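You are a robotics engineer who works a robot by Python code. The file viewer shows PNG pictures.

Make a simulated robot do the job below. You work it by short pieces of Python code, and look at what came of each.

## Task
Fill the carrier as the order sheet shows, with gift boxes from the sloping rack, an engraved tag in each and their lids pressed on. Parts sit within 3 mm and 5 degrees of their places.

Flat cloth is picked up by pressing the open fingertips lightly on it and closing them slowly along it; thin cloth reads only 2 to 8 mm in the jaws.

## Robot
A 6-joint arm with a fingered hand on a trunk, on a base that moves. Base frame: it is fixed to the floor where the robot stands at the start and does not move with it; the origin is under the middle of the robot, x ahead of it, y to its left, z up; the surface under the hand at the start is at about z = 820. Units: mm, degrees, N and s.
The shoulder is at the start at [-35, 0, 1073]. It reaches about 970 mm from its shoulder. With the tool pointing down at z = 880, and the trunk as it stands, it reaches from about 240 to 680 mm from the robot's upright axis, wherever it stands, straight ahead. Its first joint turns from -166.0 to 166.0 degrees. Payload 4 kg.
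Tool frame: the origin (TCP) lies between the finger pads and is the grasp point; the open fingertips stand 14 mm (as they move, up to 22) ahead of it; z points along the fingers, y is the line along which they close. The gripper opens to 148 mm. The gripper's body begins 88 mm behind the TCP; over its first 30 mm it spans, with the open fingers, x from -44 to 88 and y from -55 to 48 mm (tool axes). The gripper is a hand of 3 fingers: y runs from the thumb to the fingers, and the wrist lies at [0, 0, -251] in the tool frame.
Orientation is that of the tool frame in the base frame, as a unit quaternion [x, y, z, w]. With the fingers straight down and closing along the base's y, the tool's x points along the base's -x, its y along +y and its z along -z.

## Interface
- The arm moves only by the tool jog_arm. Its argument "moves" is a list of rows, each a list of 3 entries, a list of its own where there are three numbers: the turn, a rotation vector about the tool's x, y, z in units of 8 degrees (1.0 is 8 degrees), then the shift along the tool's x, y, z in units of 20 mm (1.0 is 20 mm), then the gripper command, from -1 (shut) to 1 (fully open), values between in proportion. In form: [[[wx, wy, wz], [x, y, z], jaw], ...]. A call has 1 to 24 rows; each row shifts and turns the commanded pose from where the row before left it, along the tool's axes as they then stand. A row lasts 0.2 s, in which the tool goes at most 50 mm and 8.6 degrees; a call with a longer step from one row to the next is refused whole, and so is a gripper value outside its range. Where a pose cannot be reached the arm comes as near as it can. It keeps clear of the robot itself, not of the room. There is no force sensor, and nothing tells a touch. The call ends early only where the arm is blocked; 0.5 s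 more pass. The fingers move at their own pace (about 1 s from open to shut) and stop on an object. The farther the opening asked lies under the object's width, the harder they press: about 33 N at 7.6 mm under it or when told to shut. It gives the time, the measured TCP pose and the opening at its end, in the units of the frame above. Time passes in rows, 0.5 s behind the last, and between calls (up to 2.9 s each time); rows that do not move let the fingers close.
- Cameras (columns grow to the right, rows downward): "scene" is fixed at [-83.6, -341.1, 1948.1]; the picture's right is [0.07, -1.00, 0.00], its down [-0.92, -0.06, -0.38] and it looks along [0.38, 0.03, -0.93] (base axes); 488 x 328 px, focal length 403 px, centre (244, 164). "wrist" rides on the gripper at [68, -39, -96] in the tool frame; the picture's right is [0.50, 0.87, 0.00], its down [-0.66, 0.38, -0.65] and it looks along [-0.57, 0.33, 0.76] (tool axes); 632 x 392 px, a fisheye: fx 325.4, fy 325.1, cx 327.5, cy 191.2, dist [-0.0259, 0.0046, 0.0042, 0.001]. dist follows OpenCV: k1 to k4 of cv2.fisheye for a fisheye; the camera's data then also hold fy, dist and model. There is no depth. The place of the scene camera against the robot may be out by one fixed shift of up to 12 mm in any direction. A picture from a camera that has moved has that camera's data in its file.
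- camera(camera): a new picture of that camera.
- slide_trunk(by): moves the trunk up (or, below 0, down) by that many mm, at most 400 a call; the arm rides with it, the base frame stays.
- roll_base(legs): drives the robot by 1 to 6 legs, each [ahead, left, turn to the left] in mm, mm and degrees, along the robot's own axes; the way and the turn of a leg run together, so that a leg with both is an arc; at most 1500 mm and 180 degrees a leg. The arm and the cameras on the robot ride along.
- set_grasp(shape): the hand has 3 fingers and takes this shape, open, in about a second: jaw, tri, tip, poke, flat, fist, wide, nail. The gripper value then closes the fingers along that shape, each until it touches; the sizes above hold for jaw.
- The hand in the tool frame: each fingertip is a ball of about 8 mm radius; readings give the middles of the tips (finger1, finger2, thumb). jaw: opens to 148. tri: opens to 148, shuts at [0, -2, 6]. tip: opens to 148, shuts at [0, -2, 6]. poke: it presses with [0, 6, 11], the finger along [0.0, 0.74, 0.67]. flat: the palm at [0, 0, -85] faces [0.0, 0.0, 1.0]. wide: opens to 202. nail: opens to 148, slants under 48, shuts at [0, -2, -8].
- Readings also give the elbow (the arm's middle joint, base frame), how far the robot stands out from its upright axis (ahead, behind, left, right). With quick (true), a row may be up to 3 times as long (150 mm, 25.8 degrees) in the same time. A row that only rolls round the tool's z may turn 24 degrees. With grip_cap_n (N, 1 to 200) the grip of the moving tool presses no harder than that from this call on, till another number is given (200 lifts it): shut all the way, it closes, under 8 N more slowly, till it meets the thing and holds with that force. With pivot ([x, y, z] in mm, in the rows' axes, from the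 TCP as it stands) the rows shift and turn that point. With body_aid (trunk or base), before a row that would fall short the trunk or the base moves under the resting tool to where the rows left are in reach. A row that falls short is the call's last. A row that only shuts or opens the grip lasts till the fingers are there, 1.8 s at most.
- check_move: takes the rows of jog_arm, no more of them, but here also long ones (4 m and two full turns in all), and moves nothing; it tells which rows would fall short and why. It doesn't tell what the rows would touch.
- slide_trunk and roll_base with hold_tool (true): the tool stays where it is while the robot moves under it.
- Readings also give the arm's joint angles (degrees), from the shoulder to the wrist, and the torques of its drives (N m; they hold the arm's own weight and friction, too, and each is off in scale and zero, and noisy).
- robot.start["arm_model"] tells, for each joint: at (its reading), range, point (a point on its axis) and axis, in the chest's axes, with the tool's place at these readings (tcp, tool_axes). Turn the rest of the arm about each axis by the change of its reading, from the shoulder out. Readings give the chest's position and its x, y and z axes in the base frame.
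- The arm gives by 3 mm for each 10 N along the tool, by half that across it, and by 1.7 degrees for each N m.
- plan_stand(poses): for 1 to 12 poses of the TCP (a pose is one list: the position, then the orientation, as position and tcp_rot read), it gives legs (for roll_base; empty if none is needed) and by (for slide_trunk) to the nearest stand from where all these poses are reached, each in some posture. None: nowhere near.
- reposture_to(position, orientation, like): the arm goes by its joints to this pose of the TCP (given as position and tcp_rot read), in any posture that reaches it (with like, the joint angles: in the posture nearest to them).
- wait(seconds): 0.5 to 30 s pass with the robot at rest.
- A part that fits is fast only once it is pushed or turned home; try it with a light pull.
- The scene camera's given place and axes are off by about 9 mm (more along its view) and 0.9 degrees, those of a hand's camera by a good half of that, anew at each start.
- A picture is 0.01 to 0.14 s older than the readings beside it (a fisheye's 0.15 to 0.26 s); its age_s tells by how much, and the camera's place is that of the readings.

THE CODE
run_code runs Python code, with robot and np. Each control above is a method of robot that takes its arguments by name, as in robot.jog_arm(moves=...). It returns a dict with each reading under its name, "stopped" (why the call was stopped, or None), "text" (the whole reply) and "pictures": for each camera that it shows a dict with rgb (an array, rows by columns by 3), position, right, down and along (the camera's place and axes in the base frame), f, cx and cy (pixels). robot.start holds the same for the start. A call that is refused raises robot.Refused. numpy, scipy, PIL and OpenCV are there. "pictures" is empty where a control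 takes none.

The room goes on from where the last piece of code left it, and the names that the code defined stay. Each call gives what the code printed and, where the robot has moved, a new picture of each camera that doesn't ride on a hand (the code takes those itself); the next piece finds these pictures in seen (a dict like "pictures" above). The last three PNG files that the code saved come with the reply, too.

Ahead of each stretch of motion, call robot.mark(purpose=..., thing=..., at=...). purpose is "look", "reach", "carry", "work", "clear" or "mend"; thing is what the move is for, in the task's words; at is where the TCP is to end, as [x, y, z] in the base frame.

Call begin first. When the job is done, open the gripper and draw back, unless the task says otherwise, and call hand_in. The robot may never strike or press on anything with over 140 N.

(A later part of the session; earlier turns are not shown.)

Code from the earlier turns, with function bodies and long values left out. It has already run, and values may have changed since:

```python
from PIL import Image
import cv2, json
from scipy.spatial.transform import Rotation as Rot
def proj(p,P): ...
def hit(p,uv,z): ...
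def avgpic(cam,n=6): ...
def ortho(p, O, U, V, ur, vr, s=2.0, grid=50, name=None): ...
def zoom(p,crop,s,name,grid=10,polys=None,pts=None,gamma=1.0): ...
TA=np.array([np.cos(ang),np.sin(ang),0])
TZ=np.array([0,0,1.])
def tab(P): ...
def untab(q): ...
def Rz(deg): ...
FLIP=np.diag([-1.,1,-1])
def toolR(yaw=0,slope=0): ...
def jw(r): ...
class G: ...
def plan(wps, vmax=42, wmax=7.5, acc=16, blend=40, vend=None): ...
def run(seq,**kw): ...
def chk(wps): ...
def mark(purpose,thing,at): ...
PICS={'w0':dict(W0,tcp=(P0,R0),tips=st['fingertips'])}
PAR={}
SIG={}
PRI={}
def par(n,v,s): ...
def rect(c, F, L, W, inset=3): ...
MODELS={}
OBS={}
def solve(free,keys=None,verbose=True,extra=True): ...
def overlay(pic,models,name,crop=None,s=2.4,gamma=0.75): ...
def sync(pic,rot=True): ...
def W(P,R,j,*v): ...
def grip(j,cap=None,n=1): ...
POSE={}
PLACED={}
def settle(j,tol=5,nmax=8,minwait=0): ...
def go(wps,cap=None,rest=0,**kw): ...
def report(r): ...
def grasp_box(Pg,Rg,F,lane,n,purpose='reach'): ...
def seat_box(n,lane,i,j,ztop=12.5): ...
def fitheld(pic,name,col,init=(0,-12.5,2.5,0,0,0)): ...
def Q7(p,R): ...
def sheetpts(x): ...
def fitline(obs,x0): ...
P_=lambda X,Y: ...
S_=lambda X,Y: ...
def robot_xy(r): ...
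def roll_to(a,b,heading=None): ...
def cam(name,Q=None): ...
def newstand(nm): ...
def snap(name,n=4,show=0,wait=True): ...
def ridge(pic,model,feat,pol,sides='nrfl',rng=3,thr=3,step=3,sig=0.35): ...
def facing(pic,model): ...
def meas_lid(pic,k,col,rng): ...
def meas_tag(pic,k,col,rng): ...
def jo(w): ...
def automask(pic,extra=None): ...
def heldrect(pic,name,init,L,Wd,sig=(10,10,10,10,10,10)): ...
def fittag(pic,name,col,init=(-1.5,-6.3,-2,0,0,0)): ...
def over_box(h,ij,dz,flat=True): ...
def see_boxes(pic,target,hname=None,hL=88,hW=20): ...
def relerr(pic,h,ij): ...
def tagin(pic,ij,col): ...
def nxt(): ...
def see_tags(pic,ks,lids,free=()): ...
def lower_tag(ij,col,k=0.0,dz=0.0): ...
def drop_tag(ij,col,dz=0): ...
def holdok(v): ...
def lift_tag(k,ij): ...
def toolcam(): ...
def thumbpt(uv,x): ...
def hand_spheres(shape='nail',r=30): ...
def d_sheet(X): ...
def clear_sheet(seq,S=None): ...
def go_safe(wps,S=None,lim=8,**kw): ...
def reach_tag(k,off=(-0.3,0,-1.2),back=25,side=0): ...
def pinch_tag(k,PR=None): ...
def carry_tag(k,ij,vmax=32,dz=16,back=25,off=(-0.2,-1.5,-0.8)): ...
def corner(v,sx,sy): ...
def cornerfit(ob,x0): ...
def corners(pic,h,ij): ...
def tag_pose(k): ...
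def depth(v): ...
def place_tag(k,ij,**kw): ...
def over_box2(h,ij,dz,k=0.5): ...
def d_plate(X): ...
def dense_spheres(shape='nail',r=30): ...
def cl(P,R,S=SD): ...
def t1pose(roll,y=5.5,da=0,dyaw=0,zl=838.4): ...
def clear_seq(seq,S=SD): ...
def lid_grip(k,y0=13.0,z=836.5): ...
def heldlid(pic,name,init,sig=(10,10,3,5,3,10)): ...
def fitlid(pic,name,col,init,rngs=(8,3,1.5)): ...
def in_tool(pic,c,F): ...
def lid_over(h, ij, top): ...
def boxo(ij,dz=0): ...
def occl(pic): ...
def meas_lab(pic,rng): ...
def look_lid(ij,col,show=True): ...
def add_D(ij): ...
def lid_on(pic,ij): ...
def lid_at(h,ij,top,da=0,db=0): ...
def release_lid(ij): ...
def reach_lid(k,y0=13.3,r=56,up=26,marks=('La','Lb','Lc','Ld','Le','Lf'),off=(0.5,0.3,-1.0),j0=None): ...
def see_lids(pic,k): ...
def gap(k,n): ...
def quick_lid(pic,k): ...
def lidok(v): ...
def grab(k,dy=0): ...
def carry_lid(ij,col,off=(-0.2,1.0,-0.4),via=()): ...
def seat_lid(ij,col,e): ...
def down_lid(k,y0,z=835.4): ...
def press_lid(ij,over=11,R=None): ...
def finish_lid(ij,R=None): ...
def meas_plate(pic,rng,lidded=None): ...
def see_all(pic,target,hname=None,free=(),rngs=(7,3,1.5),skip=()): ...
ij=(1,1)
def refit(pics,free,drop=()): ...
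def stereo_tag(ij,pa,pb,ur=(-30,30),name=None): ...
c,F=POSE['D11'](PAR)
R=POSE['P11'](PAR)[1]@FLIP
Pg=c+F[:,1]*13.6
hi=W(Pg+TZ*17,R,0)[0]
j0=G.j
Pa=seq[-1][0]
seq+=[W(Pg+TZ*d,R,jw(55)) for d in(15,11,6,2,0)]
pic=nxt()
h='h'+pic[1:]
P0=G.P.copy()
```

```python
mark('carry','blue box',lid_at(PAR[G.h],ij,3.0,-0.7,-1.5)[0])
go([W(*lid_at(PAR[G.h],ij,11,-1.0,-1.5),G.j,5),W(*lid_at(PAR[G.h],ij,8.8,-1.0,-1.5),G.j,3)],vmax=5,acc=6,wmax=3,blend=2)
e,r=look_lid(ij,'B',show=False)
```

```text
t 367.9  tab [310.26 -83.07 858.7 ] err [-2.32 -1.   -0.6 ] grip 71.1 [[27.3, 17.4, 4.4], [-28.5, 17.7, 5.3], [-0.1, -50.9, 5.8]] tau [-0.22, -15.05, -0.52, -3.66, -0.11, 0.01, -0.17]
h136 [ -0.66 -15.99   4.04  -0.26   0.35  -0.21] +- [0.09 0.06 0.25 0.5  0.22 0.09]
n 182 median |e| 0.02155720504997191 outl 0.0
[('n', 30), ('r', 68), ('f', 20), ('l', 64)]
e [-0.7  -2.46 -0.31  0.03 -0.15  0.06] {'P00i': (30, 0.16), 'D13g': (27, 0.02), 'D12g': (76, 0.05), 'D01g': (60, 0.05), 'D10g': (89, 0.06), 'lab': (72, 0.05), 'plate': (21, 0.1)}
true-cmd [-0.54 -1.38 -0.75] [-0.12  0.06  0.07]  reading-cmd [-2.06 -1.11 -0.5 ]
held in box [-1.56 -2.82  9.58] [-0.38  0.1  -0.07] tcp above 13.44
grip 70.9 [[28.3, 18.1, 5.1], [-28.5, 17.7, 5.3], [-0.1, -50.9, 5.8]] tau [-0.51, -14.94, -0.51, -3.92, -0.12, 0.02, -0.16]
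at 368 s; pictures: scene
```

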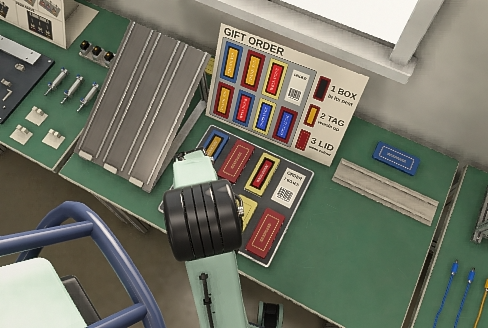

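```python
run([W(*lid_at(PAR[G.h],ij,t,-0.6,-1.2),G.j) for t in(9.2,8.0,6.0,4.0,2.4)])
e,r=look_lid(ij,'B',show=False)
```

```text
t 369.7  tab [312.26 -80.9  852.6 ] err [-1.35 -0.37  0.38] grip 70.9 [[28.3, 18.1, 5.1], [-28.5, 17.7, 5.3], [-0.1, -50.9, 5.8]] tau [-0.56, -13.46, -0.49, -3.13, -0.13, 0.04, -0.09]
h137 [ -0.65 -16.12   3.64  -0.25   0.08  -0.27] +- [0.09 0.06 0.24 0.5  0.22 0.09]
n 183 median |e| 0.021808040506044058 outl 0.0
[('n', 30), ('r', 68), ('f', 20), ('l', 65)]
e [-0.6  -3.11 -1.29 -0.1  -0.18  0.  ] {'P00i': (32, 0.19), 'D12g': (82, 0.04), 'D01g': (52, 0.05), 'D10g': (92, 0.06), 'lab': (62, 0.06), 'plate': (18, 0.12)}
true-cmd [-1.   -0.47 -0.23] [-0.09  0.37  0.03]  reading-cmd [-1.35 -0.37  0.48]
held in box [-1.09 -0.45  3.31] [0.01 0.04 0.01] tcp above 6.88
grip 70.9 [[28.3, 18.1, 5.1], [-28.5, 17.7, 5.3], [-0.1, -50.9, 5.8]] tau [-0.47, -13.94, -0.79, -3.1, -0.1, 0.02, -0.11]
at 370 s; pictures: scene
```

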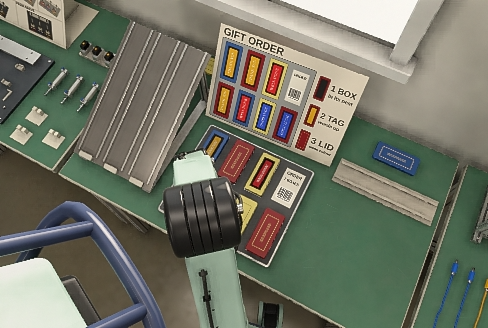

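```python
import copy
keepPAR=copy.deepcopy(PAR); keepOBS=dict(OBS)
def lidz(k,col,pics,lm):
    nm='Z'+k; c,F=POSE[k](PAR); par(nm,[0,0,0,0],[3,3,3,1])
    MODELS[nm+'g']=lambda Q:rect(c+F@Q[nm][:3],Rz(Q[nm][3])@F,*Q['lid'][2:4],3)
    keys=[]
    for p in pics:
        automask(p) if 'mask' not in PICS[p] else None
        for rng in(3,1.5):
            meas_lid(p,nm,col,rng); meas_lab(p,rng); meas_plate(p,rng)
            for d in lm.get(p,()): meas_lid(p,d,PLACED[(int(d[1]),int(d[2]))],rng)
            ks=[q for q in OBS if q[0]==p and (q[1] in(nm+'g','lab','plate') or q[1][0]=='D' or (q[1][0]=='P' and q[1][-1]=='i'))]
            solve(['e_'+p,nm],ks,extra=False,verbose=False)
        keys+=ks
    solve(['e_'+p for p in pics]+[nm],keys,extra=False,verbose=False); print(k,PAR[nm],np.median(np.abs(np.concatenate([a[2] for a in G.res]))).round(2))
lidz('Le','B',['w125','w88','w92','w98'],{'w125':['D13']})
lidz('La','R',['w89','w88'],{})
lidz('Lb','Y',['w89','w92','w104'],{})
for k in keepPAR: PAR[k]=keepPAR[k]
OBS.clear(); OBS.update(keepOBS)
# side heights seen from the same camera place
for p,k in(('w92','Le'),('w92','Lb')):
    cc,F=POSE[k](PAR); ortho(cam(p),cc+F[:,1]*PAR['lid'][1]/2,F[:,0],-TZ,(-70,75),(-6,18),s=8,grid=5,name='a.png' if k=='Le' else 'b.png')
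```

```text
Le [ 0.28 -0.38 -0.39  0.01] 0.11
La [-0.19  0.01  0.3  -0.05] 0.09
Lb [-0.47  0.22  0.27 -0.  ] 0.08
at 370 s; pictures: a.png, b.png
```

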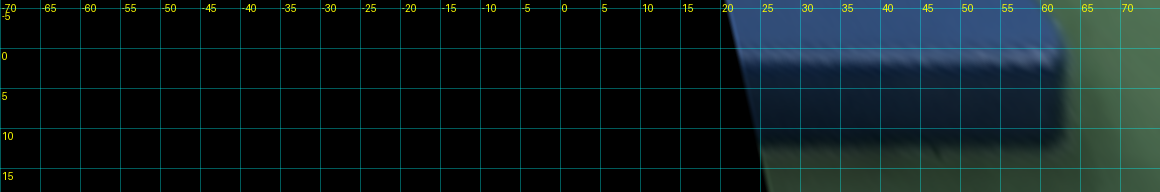

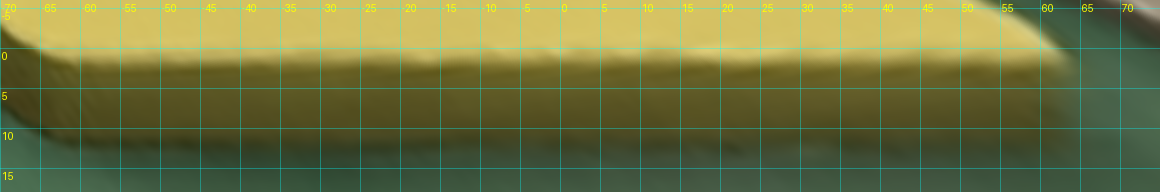

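```python
mark('clear','blue lid',G.P+TZ*30)
run([(G.P+TZ*0.8,G.R,jw(47)),(G.P+TZ*0.8,G.R,jw(55.5))]); settle(jw(55.5),minwait=0.4)
pic=nxt(); snap(pic,wait=False); G.pic=pic; v=lid_on(pic,ij); overlay(pic,['D11g'],'b.png',None,2.0)
print(G.last['text']); print(robot.start['arm_model'])
```

```text
t 371.6  tab [312.26 -80.9  852.6 ] err [-1.35 -0.37 -0.42] grip 95.1 [[47.5, 27.7, 5.8], [-46.4, 27.7, 6.3], [0.5, -57.0, 6.0]] tau [-0.6, -14.82, -0.57, -3.47, -0.13, -0.02, -0.12]
  t 372.1 95.8 [[47.5, 27.7, 5.8], [-47.8, 28.1, 6.4], [-0.5, -56.4, 5.7]] dz -0.3
e [-0.59 -3.18 -1.26 -0.09 -0.18  0.  ] {'P00i': (35, 0.19), 'D12g': (80, 0.05), 'D01g': (53, 0.05), 'D10g': (105, 0.06), 'lab': (61, 0.05), 'plate': (22, 0.15)}
true-cmd [-1.01 -0.47 -1.02] [-0.05  0.4   0.01]  reading-cmd [-1.35 -0.37 -0.32]
D11 [-1.14 -1.03  3.34  0.03  0.02  0.01] +- [0.09 0.06 0.24 0.49 0.22 0.09]
n 183 median |e| 0.02304659920785125 outl 0.0
t: 372.1
position: [254.1, -198.7, 852.7]
tcp_rot: [0.219, 0.976, -0.002, -0.001]
grip_width: 95.8
shape: jaw
fingertips: [[47.5, 27.7, 5.8], [-47.8, 28.1, 6.4], [-0.5, -56.4, 5.7]]
joint angles: [-16.3, 19.1, 0.0, 121.9, -5.7, 30.1, -43.9]
joint torques: [-0.39, -14.91, -0.46, -3.58, -0.12, -0.01, -0.12]
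elbow: [63.6, -266.4, 1383.7]
trunk travel left (down, up): [-225.0, 92.0]
robot x, y, heading: [-111.9, -313.2, -0.1]
stands out: [445.0, 302.0, 350.0, 260.0]
chest position: [-176.1, -309.9, 1077.2]
chest axes: [[0.9857, -0.0046, -0.1686], [0.0047, 1.0, 0.0], [0.1686, -0.0008, 0.9857]]
{'at': [9.81, -9.77, 0.0, 105.7, 1.7, 74.5, -100.13], 'range': [[-164.0, 164.0], [-84.0, 118.0], [0.0, 0.0], [2.0, 147.0], [-164.0, 164.0], [-115.0, 115.0], [-172.0, 172.0]], 'point': [[30.0, 0.0, -167.5], [30.0, 0.0, 0.0], [11.2, 3.2, 110.7], [4.3, 4.4, 375.4], [116.6, -15.0, 401.8], [346.9, -54.8, 377.6], [358.7, -54.8, 308.6]], 'axis': [[0.0, 0.0, -1.0], [0.1704, 0.9854, 0.0], [0.0, 0.0, 0.0], [0.1704, 0.9854, 0.0], [0.9801, -0.1695, -0.1033], [0.1733, 0.9844, 0.0296], [0.1687, -0.0001, -0.9857]], 'slides': [False, False, False, False, False, False, False], 'tcp': [389.2, -54.8, 130.5], 'tool_axes': [[-0.9857, 0.0, -0.1687], [0.0, 1.0, -0.0001], [0.1687, -0.0001, -0.9857]]}
at 372 s; pictures: scene, b.png
```

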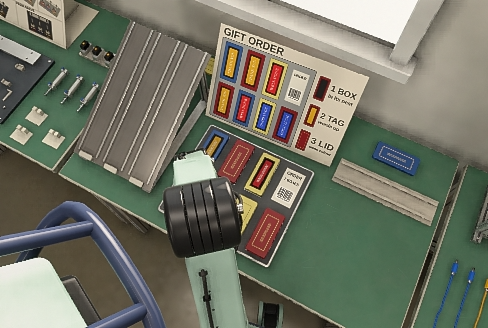

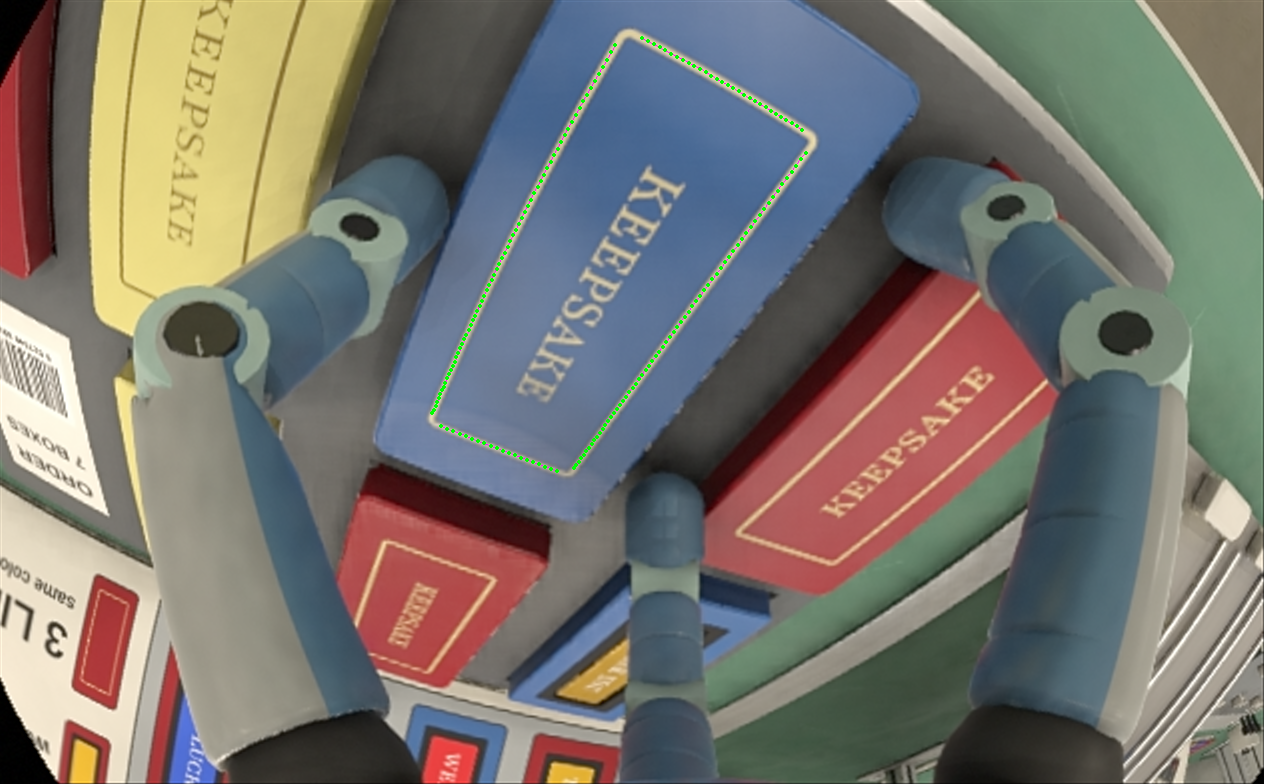

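```python
print([n for n in PICS if n[0]!='w'])
Pg,Rg=lid_grip('Lf',13.5,835.3); print(tab(Pg))
P1=G.P.copy(); P1[2]=882
chk([(P1,G.R,0),(Pg+TZ*46,Rg,0),(Pg,Rg,0)])
Pb,Rb=lid_over(PAR[G.h],(0,0),2.2)
print(robot.plan_stand(poses=[Q7(Pg,Rg),Q7(Pg+TZ*46,Rg),Q7(Pb,Rb)])['text'])
s=avgpic('scene',6); s['scene']=True; PICS['s9']=s
zoom(s,(0,0,488,328),2.8,'a.png',0,gamma=0.75)
zoom(PICS['s5'],(0,0,488,328),2.8,'b.png',0,gamma=0.75)
zoom(robot.start['pictures']['scene'],(0,0,488,328),2.8,'c.png',0,gamma=0.75)
print(robot.start['text'])
```

```text
['s0', 's1', 's2', 's3', 's4', 's5', 's6', 's7']
[ 702.69 -526.1   835.3 ]
would fall short: row 2, 3 (row 2: the arm is stretched; short by 20.0 mm and 3.0 degrees; no clear posture reaches the last pose from here; it does with the base 100.0 mm ahead and 0.0 to the left; it does with the tool turned by [-13.0, -27.0, 0.0] degrees about the base axes; with body_aid the robot looks for a place from which the rows are in reach)
fingertips at the last pose, as now bent (base frame): [[481.0, -731.0, 826.0], [440.0, -818.0, 826.0], [385.0, -738.0, 827.0]]
legs: [[0.0, -75.0, 0.0]]
by: 0.0
t: 0.0
position: [341.8, -54.9, 1140.4]
tcp_rot: [0.0, 1.0, 0.001, 0.0]
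grip_width: 147.9
shape: jaw
fingertips: [[71.1, 41.2, 5.8], [-71.5, 40.7, 5.9], [-0.4, -82.8, 6.4]]
joint angles: [9.8, -9.8, 0.0, 105.7, 1.7, 74.5, -100.1]
joint torques: [0.45, -8.34, -0.53, -6.36, -0.15, -0.05, -0.14]
elbow: [3.5, 4.2, 1446.6]
trunk travel left (down, up): [-225.0, 92.0]
robot x, y, heading: [-2.5, -0.7, 0.2]
stands out: [424.0, 302.0, 350.0, 260.0]
chest position: [-64.5, 0.1, 1076.9]
chest axes: [[0.9857, 0.0, -0.1686], [0.0, 1.0, 0.0], [0.1686, 0.0, 0.9857]]
at 372 s; pictures: scene, a.png, b.png, c.png
```

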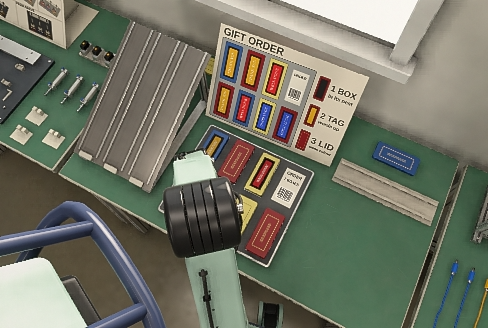

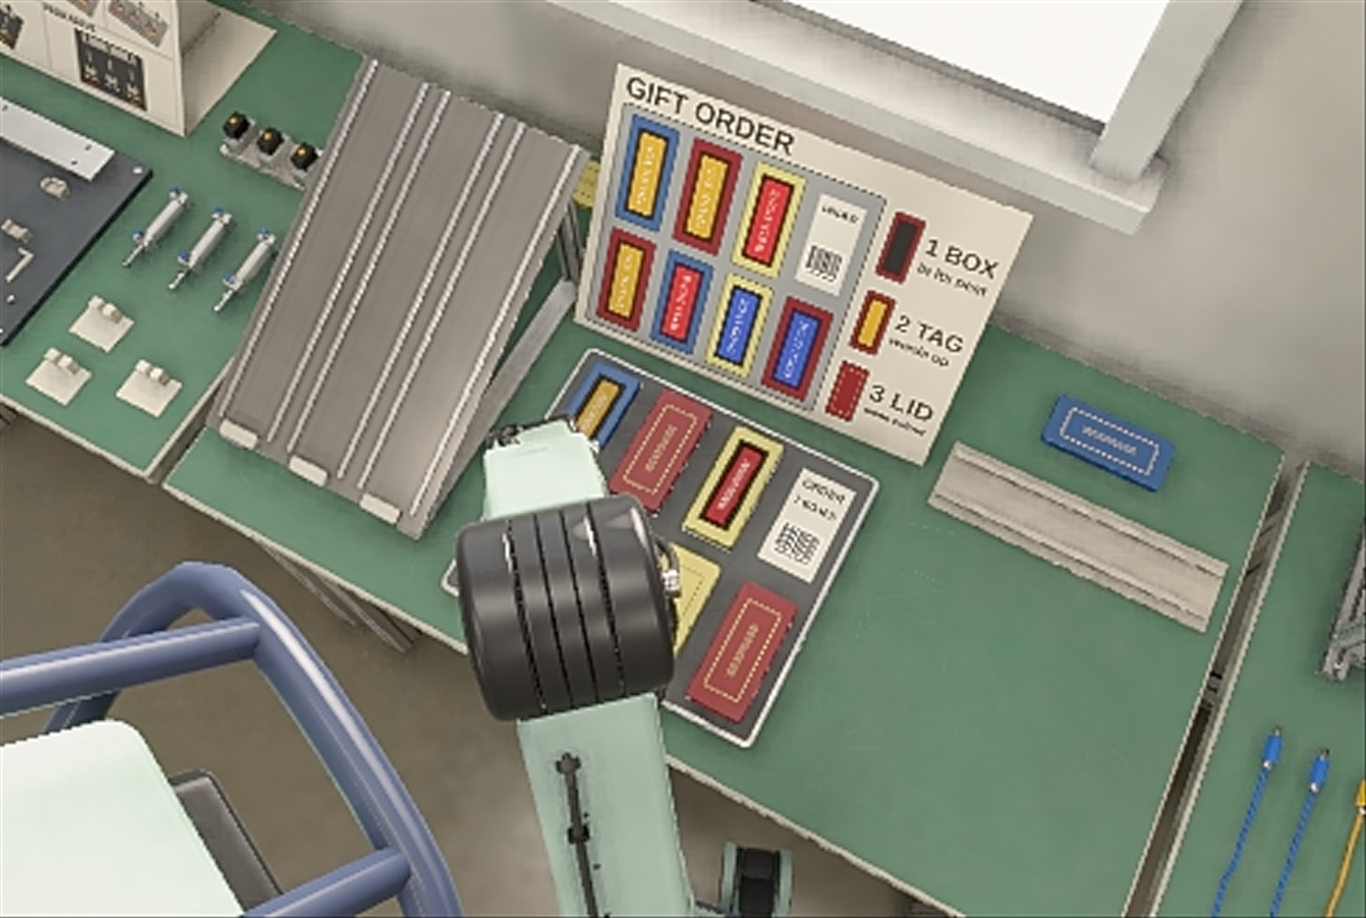

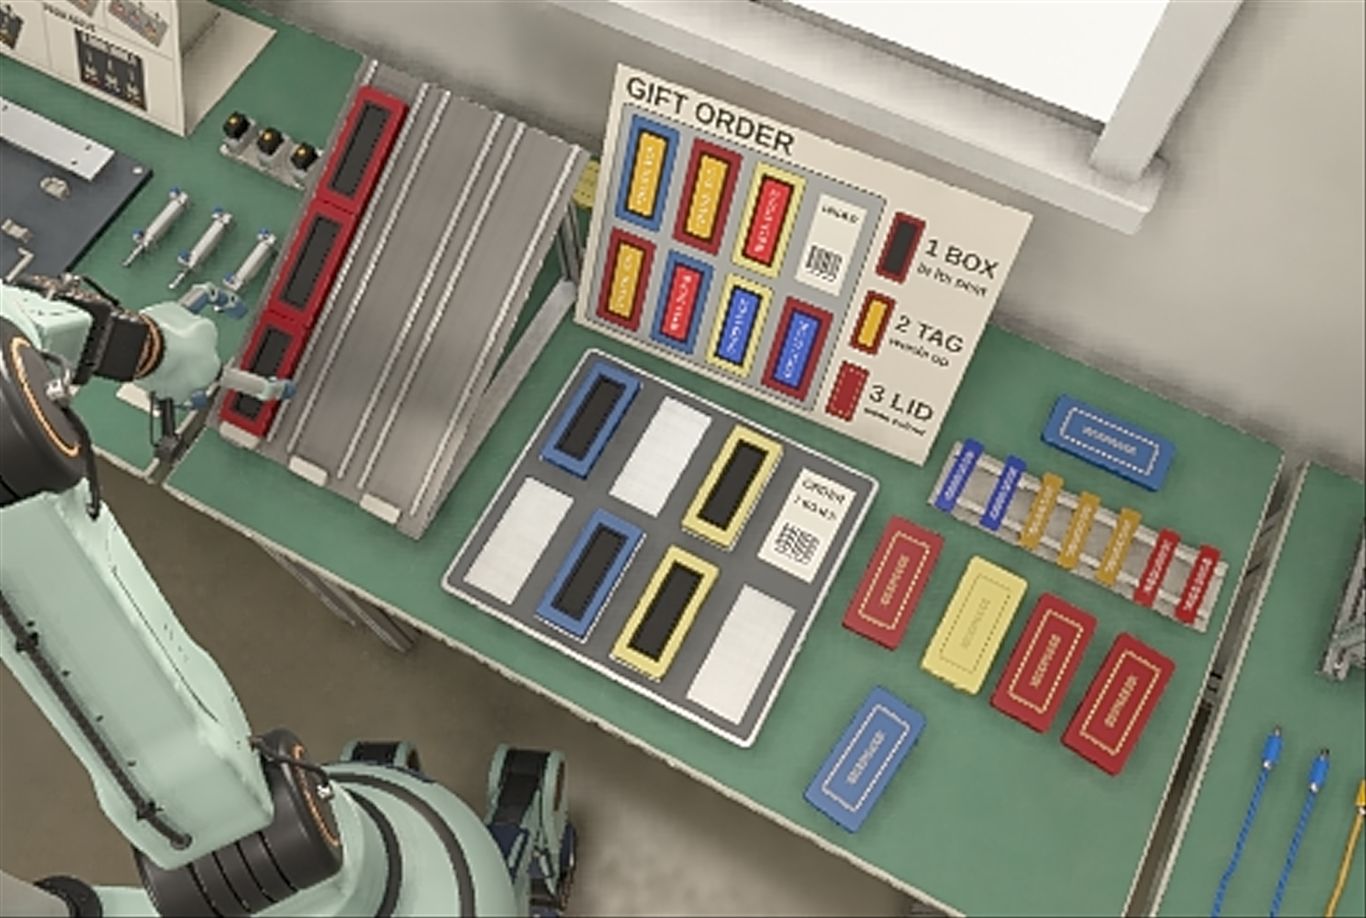

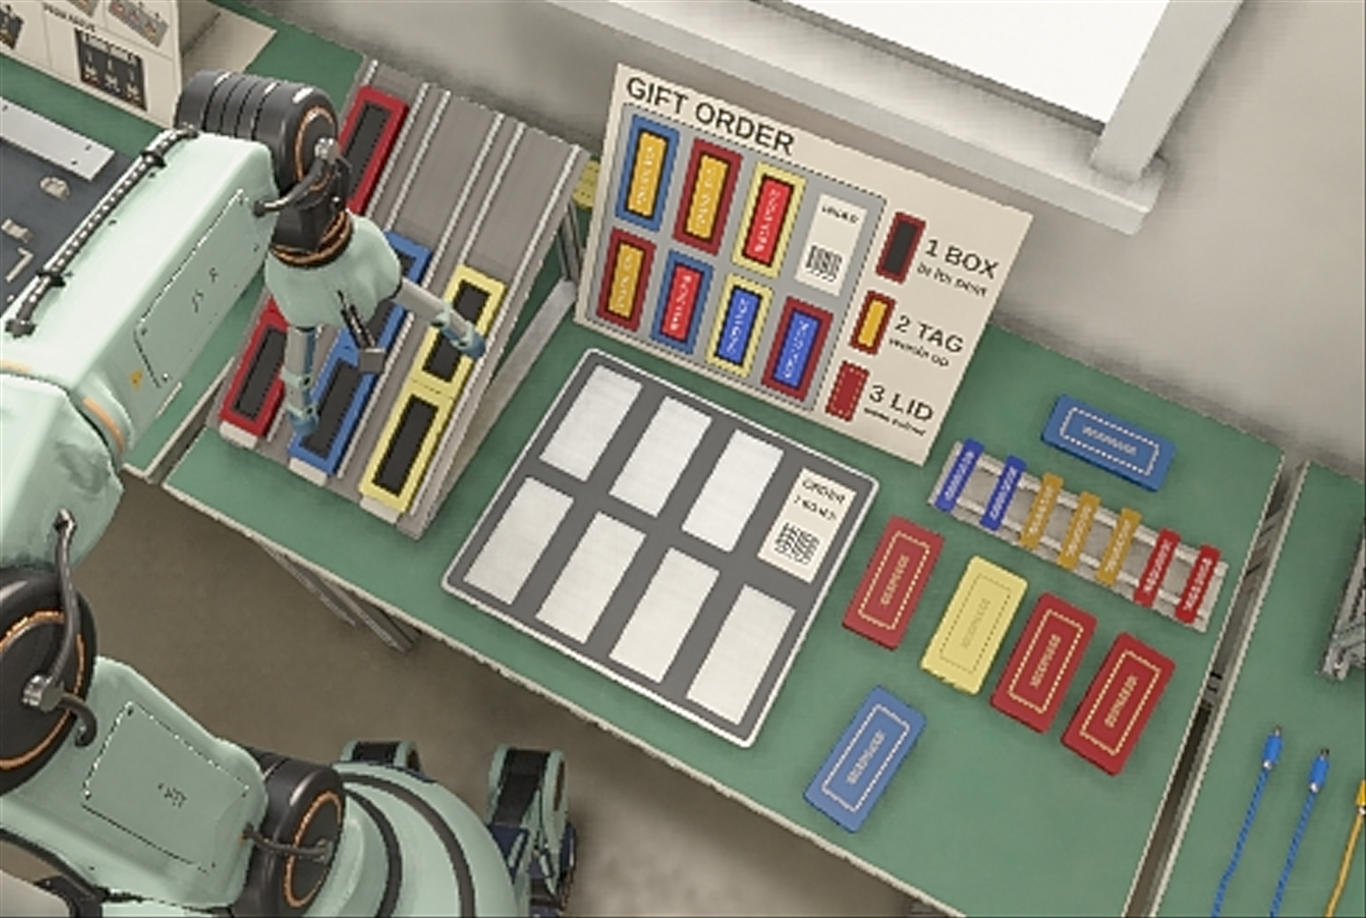

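```python
c=cam('s9')
zoom(PICS['s9'],(170,0,460,130),5,'a.png',10,gamma=1.0)
for uv in((414,74),(408,83),(416,62),(300,33),(300,41),(212,0),(195,0)):
    print(uv,[tab(hit(c,np.array(uv,float),z)).round(0) for z in(1094,1124)])
print([k for k in dir(G) if not k.startswith('_')])
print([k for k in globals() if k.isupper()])
```

```text
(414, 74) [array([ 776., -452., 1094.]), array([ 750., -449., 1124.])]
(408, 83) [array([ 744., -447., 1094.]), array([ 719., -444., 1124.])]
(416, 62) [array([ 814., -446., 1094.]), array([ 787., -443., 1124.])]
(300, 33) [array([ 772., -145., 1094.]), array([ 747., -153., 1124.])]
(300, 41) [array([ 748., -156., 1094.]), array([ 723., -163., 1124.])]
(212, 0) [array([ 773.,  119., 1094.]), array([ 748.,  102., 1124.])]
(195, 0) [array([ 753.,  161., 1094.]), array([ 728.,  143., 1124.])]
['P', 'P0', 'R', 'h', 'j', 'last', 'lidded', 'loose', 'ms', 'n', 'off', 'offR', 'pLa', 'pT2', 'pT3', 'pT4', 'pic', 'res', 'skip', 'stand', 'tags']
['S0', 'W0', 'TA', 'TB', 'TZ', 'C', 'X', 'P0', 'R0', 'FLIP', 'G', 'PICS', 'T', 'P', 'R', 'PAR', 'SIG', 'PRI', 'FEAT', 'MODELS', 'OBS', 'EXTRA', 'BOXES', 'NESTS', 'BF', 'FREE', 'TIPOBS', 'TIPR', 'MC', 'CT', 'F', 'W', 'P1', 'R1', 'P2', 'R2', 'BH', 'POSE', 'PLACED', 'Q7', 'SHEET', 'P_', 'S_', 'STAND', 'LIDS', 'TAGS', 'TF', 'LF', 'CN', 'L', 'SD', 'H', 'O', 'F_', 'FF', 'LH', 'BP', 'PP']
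at 372 s; pictures: a.png
```

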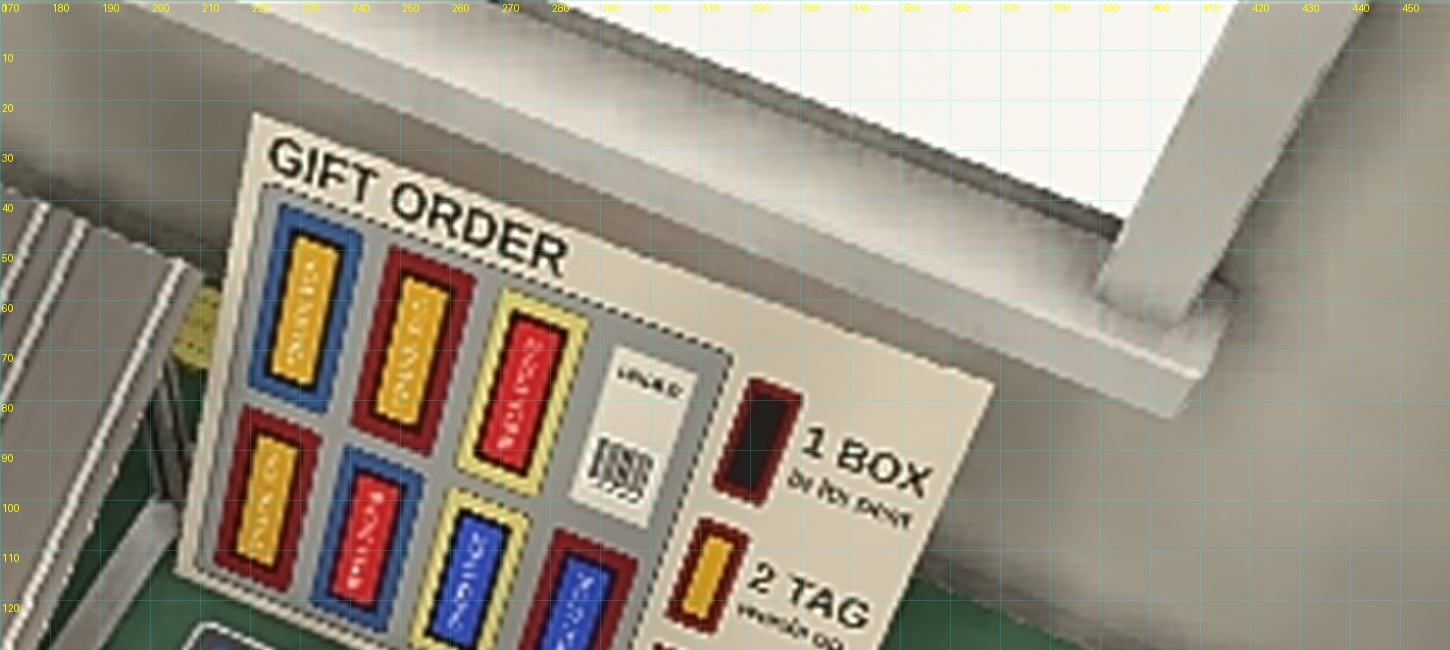

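```python
AM=robot.start['arm_model']
def fk(q,chest,axes):
    Rr=np.eye(3); t=np.zeros(3); out=[]
    A=np.array(axes,float).T; chest=np.array(chest,float)
    for i in range(7):
        ax=np.array(AM['axis'][i],float); p=np.array(AM['point'][i],float)
        pw=Rr@p+t; aw=Rr@ax
        if np.linalg.norm(ax)>0:
            Ri=Rot.from_rotvec(aw/np.linalg.norm(aw)*np.radians(q[i]-AM['at'][i])).as_matrix(); Rr=Ri@Rr; t=Ri@(t-pw)+pw
        out.append((chest+A@pw,A@aw))
    return chest+A@(Rr@np.array(AM['tcp'])+t),A@Rr@np.array(AM['tool_axes']).T,out
def armof(r): return fk(r['joint angles'],r['chest position'],r['chest axes'])
P,R,J=armof(robot.start); print(P,robot.start['position']); P,R,J=armof(G.last); print(P,G.last['position'],tab(J[5][0]),tab(J[3][0]),tab(J[1][0]))
def circ(c,ax,r,n=36):
    ax=ax/np.linalg.norm(ax); u=np.cross(ax,[0.3,0.2,0.9]); u/=np.linalg.norm(u); v=np.cross(ax,u); t=np.linspace(0,2*np.pi,n)[:,None]; return c+r*(np.cos(t)*u+np.sin(t)*v)
P,R,J=armof(robot.start); c=cam('s0'); w,ax=J[5]
pl=[proj(c,circ(w+ax*d,ax,35)) for d in(-40,0,40)]+[proj(c,circ(P-R[:,2]*d,R[:,2],r_)) for d,r_ in((88,52),(130,52),(181,30))]
zoom(PICS['s0'],(40,0,200,160),6.5,'a.png',0,pl,gamma=0.7)
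zoom(PICS['s5'],(0,80,130,190),9,'b.png',0,gamma=0.6)
zoom(PICS['s9'],(150,135,260,230),9,'c.png',0,[proj(cam('s9'),circ(armof(G.last)[2][5][0]+armof(G.last)[2][5][1]*d,armof(G.last)[2][5][1],35)) for d in(-40,0,40)],gamma=0.7)
```

```text
[ 341.11  -54.63 1140.11] [341.8, -54.9, 1140.4]
[ 252.87 -199.03  851.18] [254.1, -198.7, 852.7] [ 311.89  -80.39 1101.88] [ 162.35 -220.11 1382.96] [ -10.75 -342.75 1072.14]
at 372 s; pictures: a.png, b.png, c.png
```

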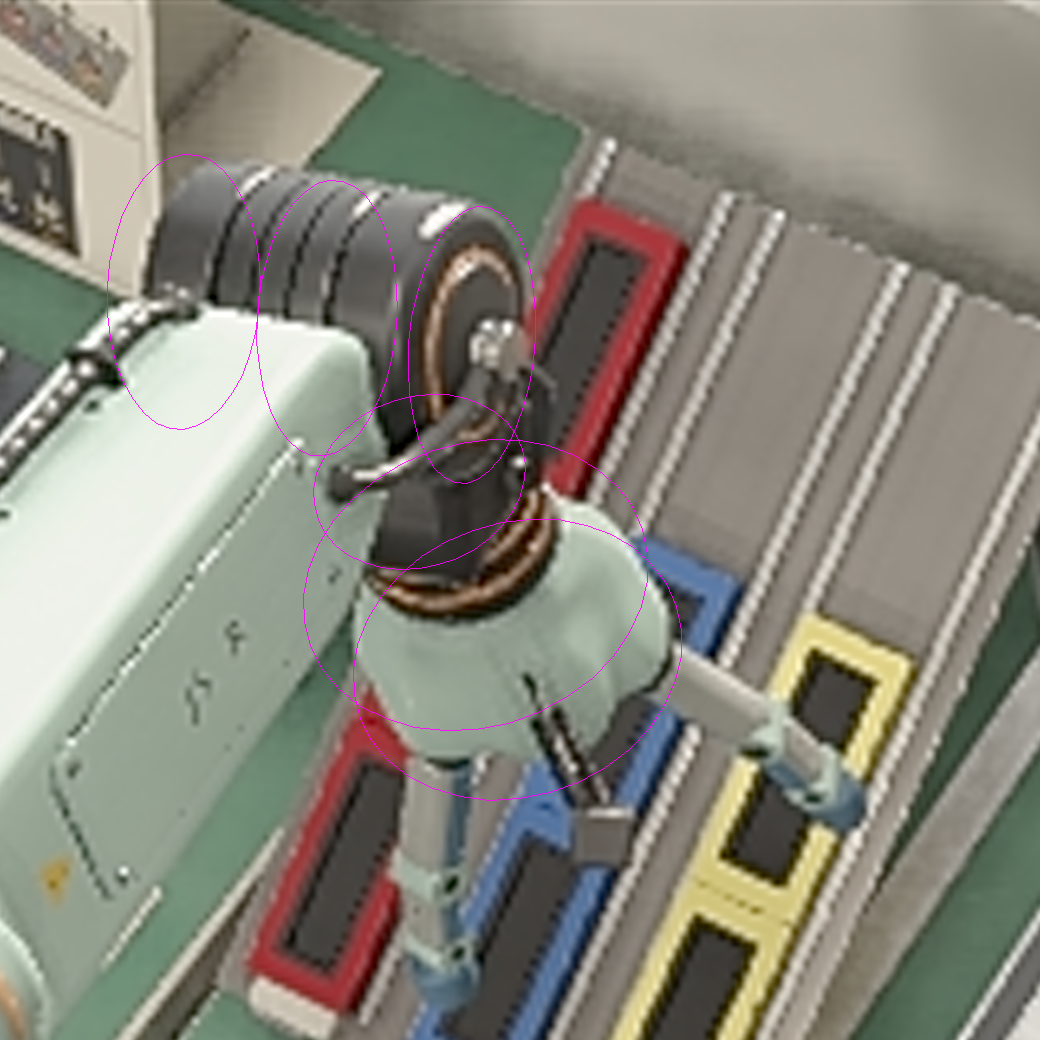

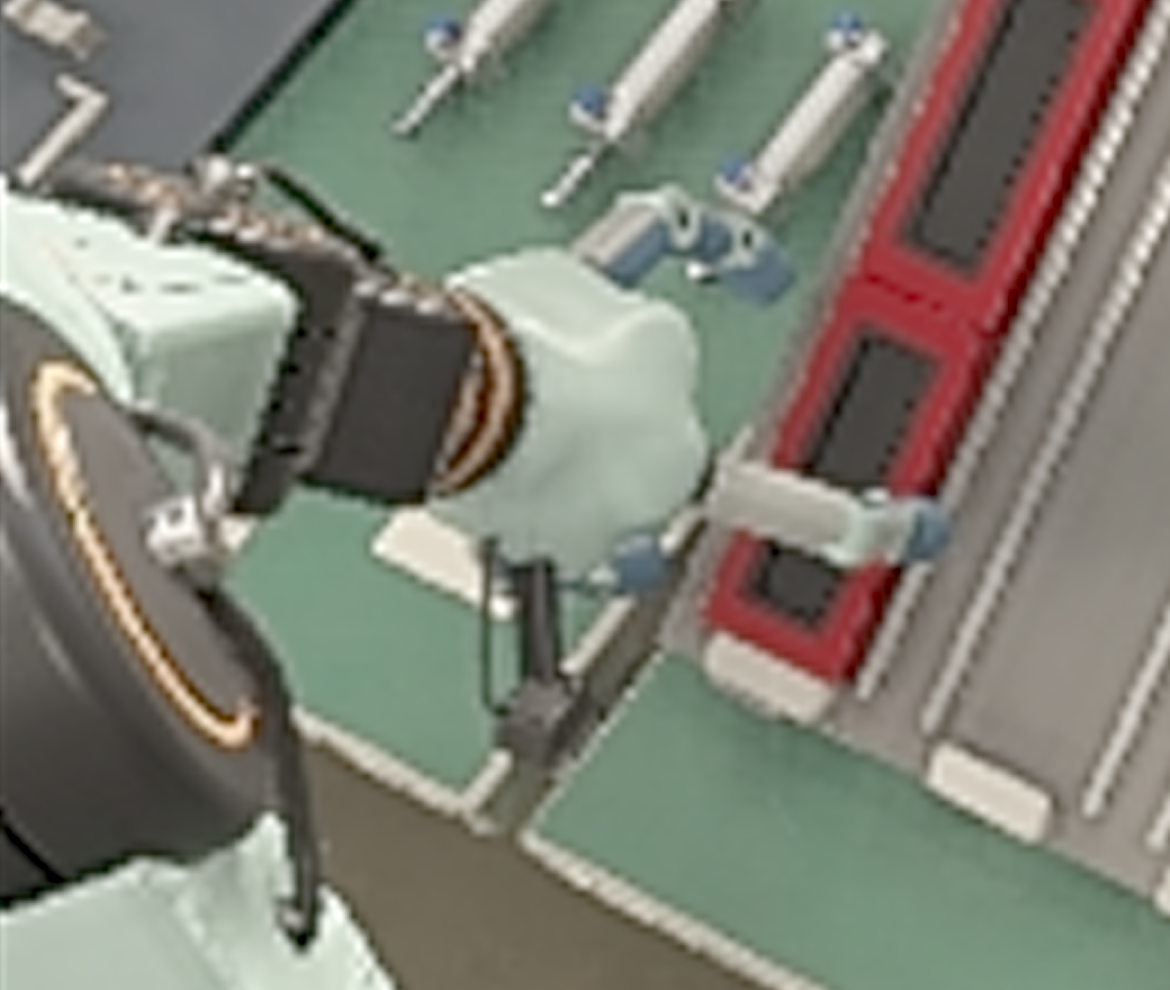

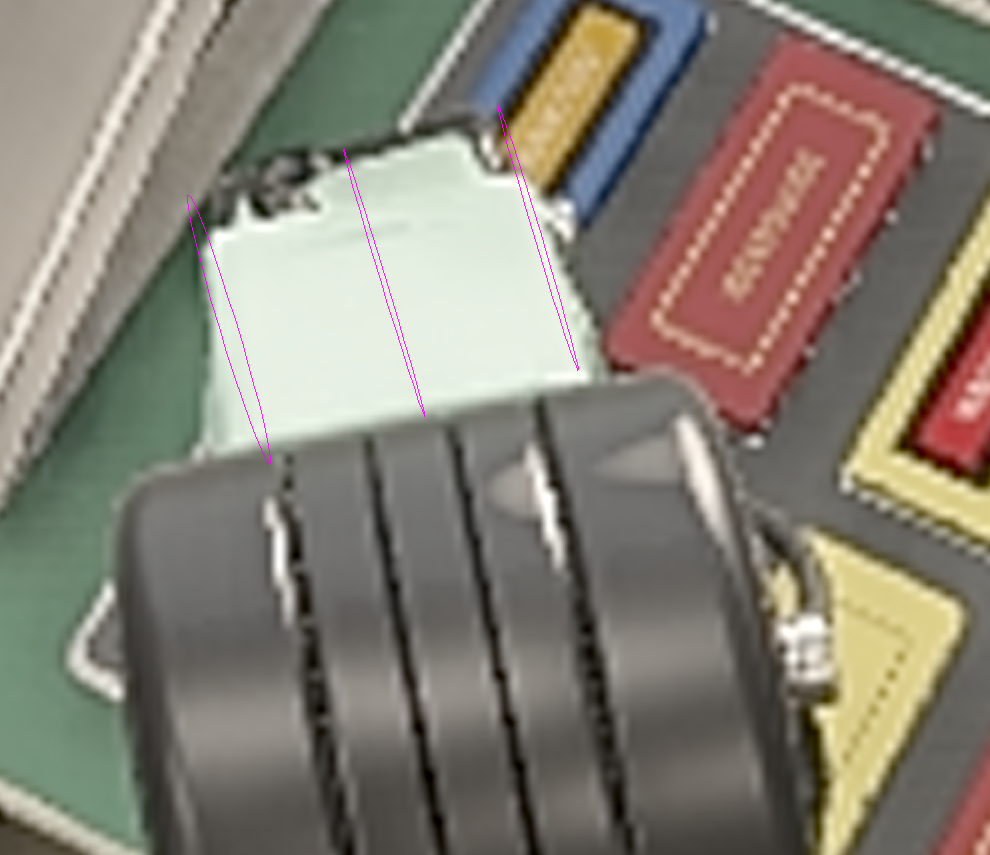

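```python
P1=G.P.copy(); P1[2]=885
go([(G.P+TZ*14,G.R,G.j,10),(P1,G.R,G.j,16)],blend=5)
Pg,Rg=lid_grip('Lf',13.5,835.3); mark('reach','blue lid',Pg)
r=roll_to(82,-330); newstand('st3'); PAR['st3'][:]=PAR['st2']; PRI['st3']=PAR['st2'].copy()
chk([(untab([560,-490,885]),toolR(-70),0),(Pg+TZ*46,Rg,0),(Pg,Rg,0)])
```

```text
t 373.2  tab [312.38 -82.7  883.6 ] err [-1.22 -2.17 -1.4 ] grip 95.8 [[47.5, 27.7, 5.8], [-47.8, 28.1, 6.4], [-0.5, -56.4, 5.7]] tau [-0.17, -14.1, -0.58, -4.36, -0.04, 0.08, -0.19]
t: 374.4
position: [310.1, -220.8, 882.5]
tcp_rot: [0.219, 0.976, -0.003, 0.0]
grip_width: 95.8
shape: jaw
fingertips: [[47.5, 27.7, 5.8], [-47.8, 28.1, 6.4], [-0.5, -56.4, 5.7]]
joint angles: [-16.5, 15.1, 0.0, 121.3, -5.4, 34.5, -44.2]
joint torques: [-0.3, -14.0, -0.58, -4.13, -0.02, 0.05, -0.18]
elbow: [94.8, -294.3, 1397.6]
trunk travel left (down, up): [-225.0, 92.0]
robot x, y, heading: [-55.5, -331.5, -0.3]
stands out: [446.0, 302.0, 349.0, 260.0]
chest position: [-118.9, -331.8, 1077.5]
chest axes: [[0.9856, -0.0046, -0.1692], [0.0047, 1.0, 0.0002], [0.1692, -0.001, 0.9856]]
robot tab [  81.29 -326.14    0.  ]
every row is in reach
fingertips at the last pose, as now bent (base frame): [[480.0, -733.0, 826.0], [438.0, -819.0, 826.0], [383.0, -740.0, 827.0]]
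at 374 s; pictures: scene
```

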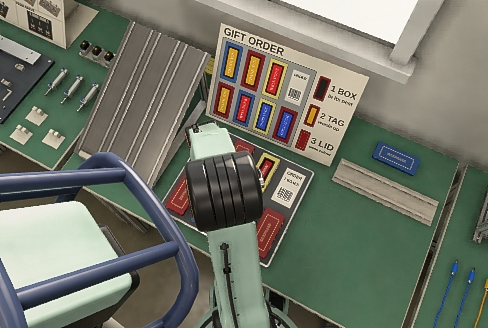

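```python
SJ=hand_spheres('jaw',56)
G.off=untab((0.0,1.0,-1.2)); G.offR=np.eye(3)
wps=[(untab([545,-490,884]),toolR(-72),jw(57)),W(Pg+TZ*44,Rg,jw(57)),W(Pg+TZ*24,Rg,jw(57),10)]
seq=plan(wps,blend=60); print(len(seq),clear_sheet(seq,SJ)); assert clear_sheet(seq,SJ)>25
run(seq)
pic=nxt(); snap(pic); G.pic=pic
overlay(pic,['Lfg','Lfo'],'a.png',None,2.0)
```

```text
18 52.94898721949615
t 378.4  tab [ 702.9 -527.9  856.4] err [ 0.21 -0.8  -4.1 ] grip 96.9 [[48.5, 28.1, 5.5], [-49.0, 27.9, 6.0], [-0.5, -56.4, 5.7]] tau [2.36, -25.21, -0.66, -5.89, -0.09, -0.03, -0.14]
at 379 s; pictures: scene, a.png
```

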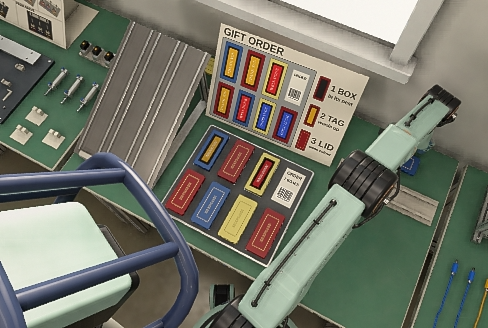

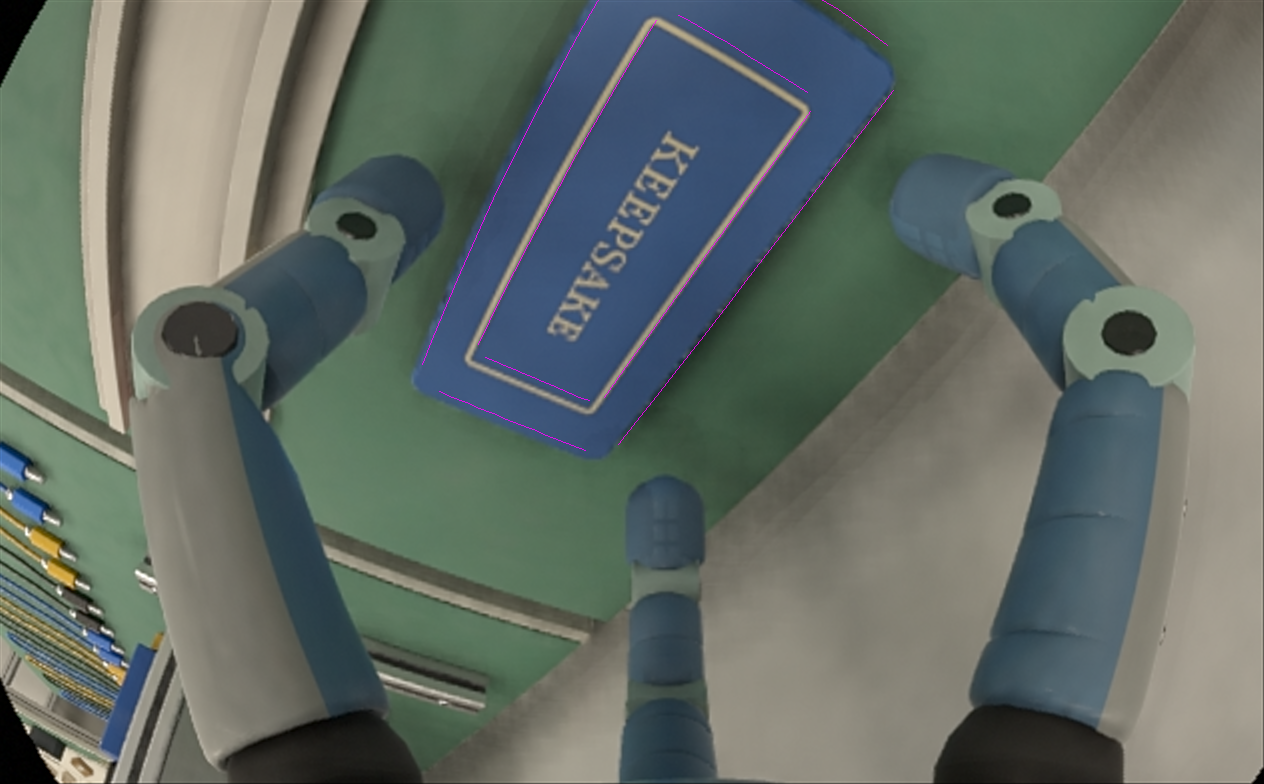

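```python
SIG['st3']=np.array([4,4,.3])
for rng in(14,5,1.5):
    meas_lid(pic,'Lf','B',rng); solve(['e_'+pic,'st3'],[(pic,'Lfg')],extra=False,verbose=rng<2)
print([(s,len(q)) for s,q,_ in OBS[(pic,'Lfg')]]); sync(pic); overlay(pic,['Lfg','Lfo'],'a.png',None,2.0)
print(in_tool(pic,*POSE['Lf'](PAR)))
if np.median(np.abs(np.concatenate([a[2] for a in G.res])))<0.15:
    ok=down_lid('Lf',13.8) and grab('Lf'); print(ok)
```

```text
e_w139 [ 0.04  0.02 -1.    0.01  0.01  0.01] +- [0.69 0.69 0.23 0.09 0.1  0.09]
st3 [ 2.15  4.21 -0.07] +- [1.09 1.22 0.12]
n 162 median |e| 0.05392273116253811 outl 0.0
[('n', 25), ('r', 61), ('f', 18), ('l', 58)]
true-cmd [-0.6   1.44 -2.4 ] [-0.01  0.5   0.11]  reading-cmd [ 0.13 -0.62 -3.8 ]
[ -0.38 -12.65  27.21  -0.5    0.03   0.11]
t 380.5  tab [ 705.58 -529.79  835.1 ] err [ 1.99 -2.24 -2.7 ] grip 96.8 [[48.5, 28.1, 5.5], [-47.7, 28.0, 6.7], [-0.5, -56.4, 5.7]] tau [2.32, -23.6, -0.59, -5.18, -0.27, 0.01, -0.06]
t 381.8  tab [ 702.95 -529.52  832.9 ] err [-0.64 -1.97 -4.9 ] grip 67.8 [[27.5, 22.4, 4.1], [-25.5, 21.6, 4.6], [0.3, -47.3, 6.2]] tau [2.3, -22.92, -0.54, -5.67, -0.16, -0.1, -0.11]
h140 [  0.51 -12.33   2.67  -1.17   0.18   1.18] +- [0.09 0.07 0.27 0.47 0.25 0.1 ]
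n 175 median |e| 0.02038359723632149 outl 0.0
[('n', 30), ('r', 69), ('f', 20), ('l', 56)]
grip 69.1 [[27.6, 21.4, 4.3], [-27.2, 20.3, 4.6], [0.2, -48.3, 6.1]]
True
at 382 s; pictures: scene, a.png, b.png
```

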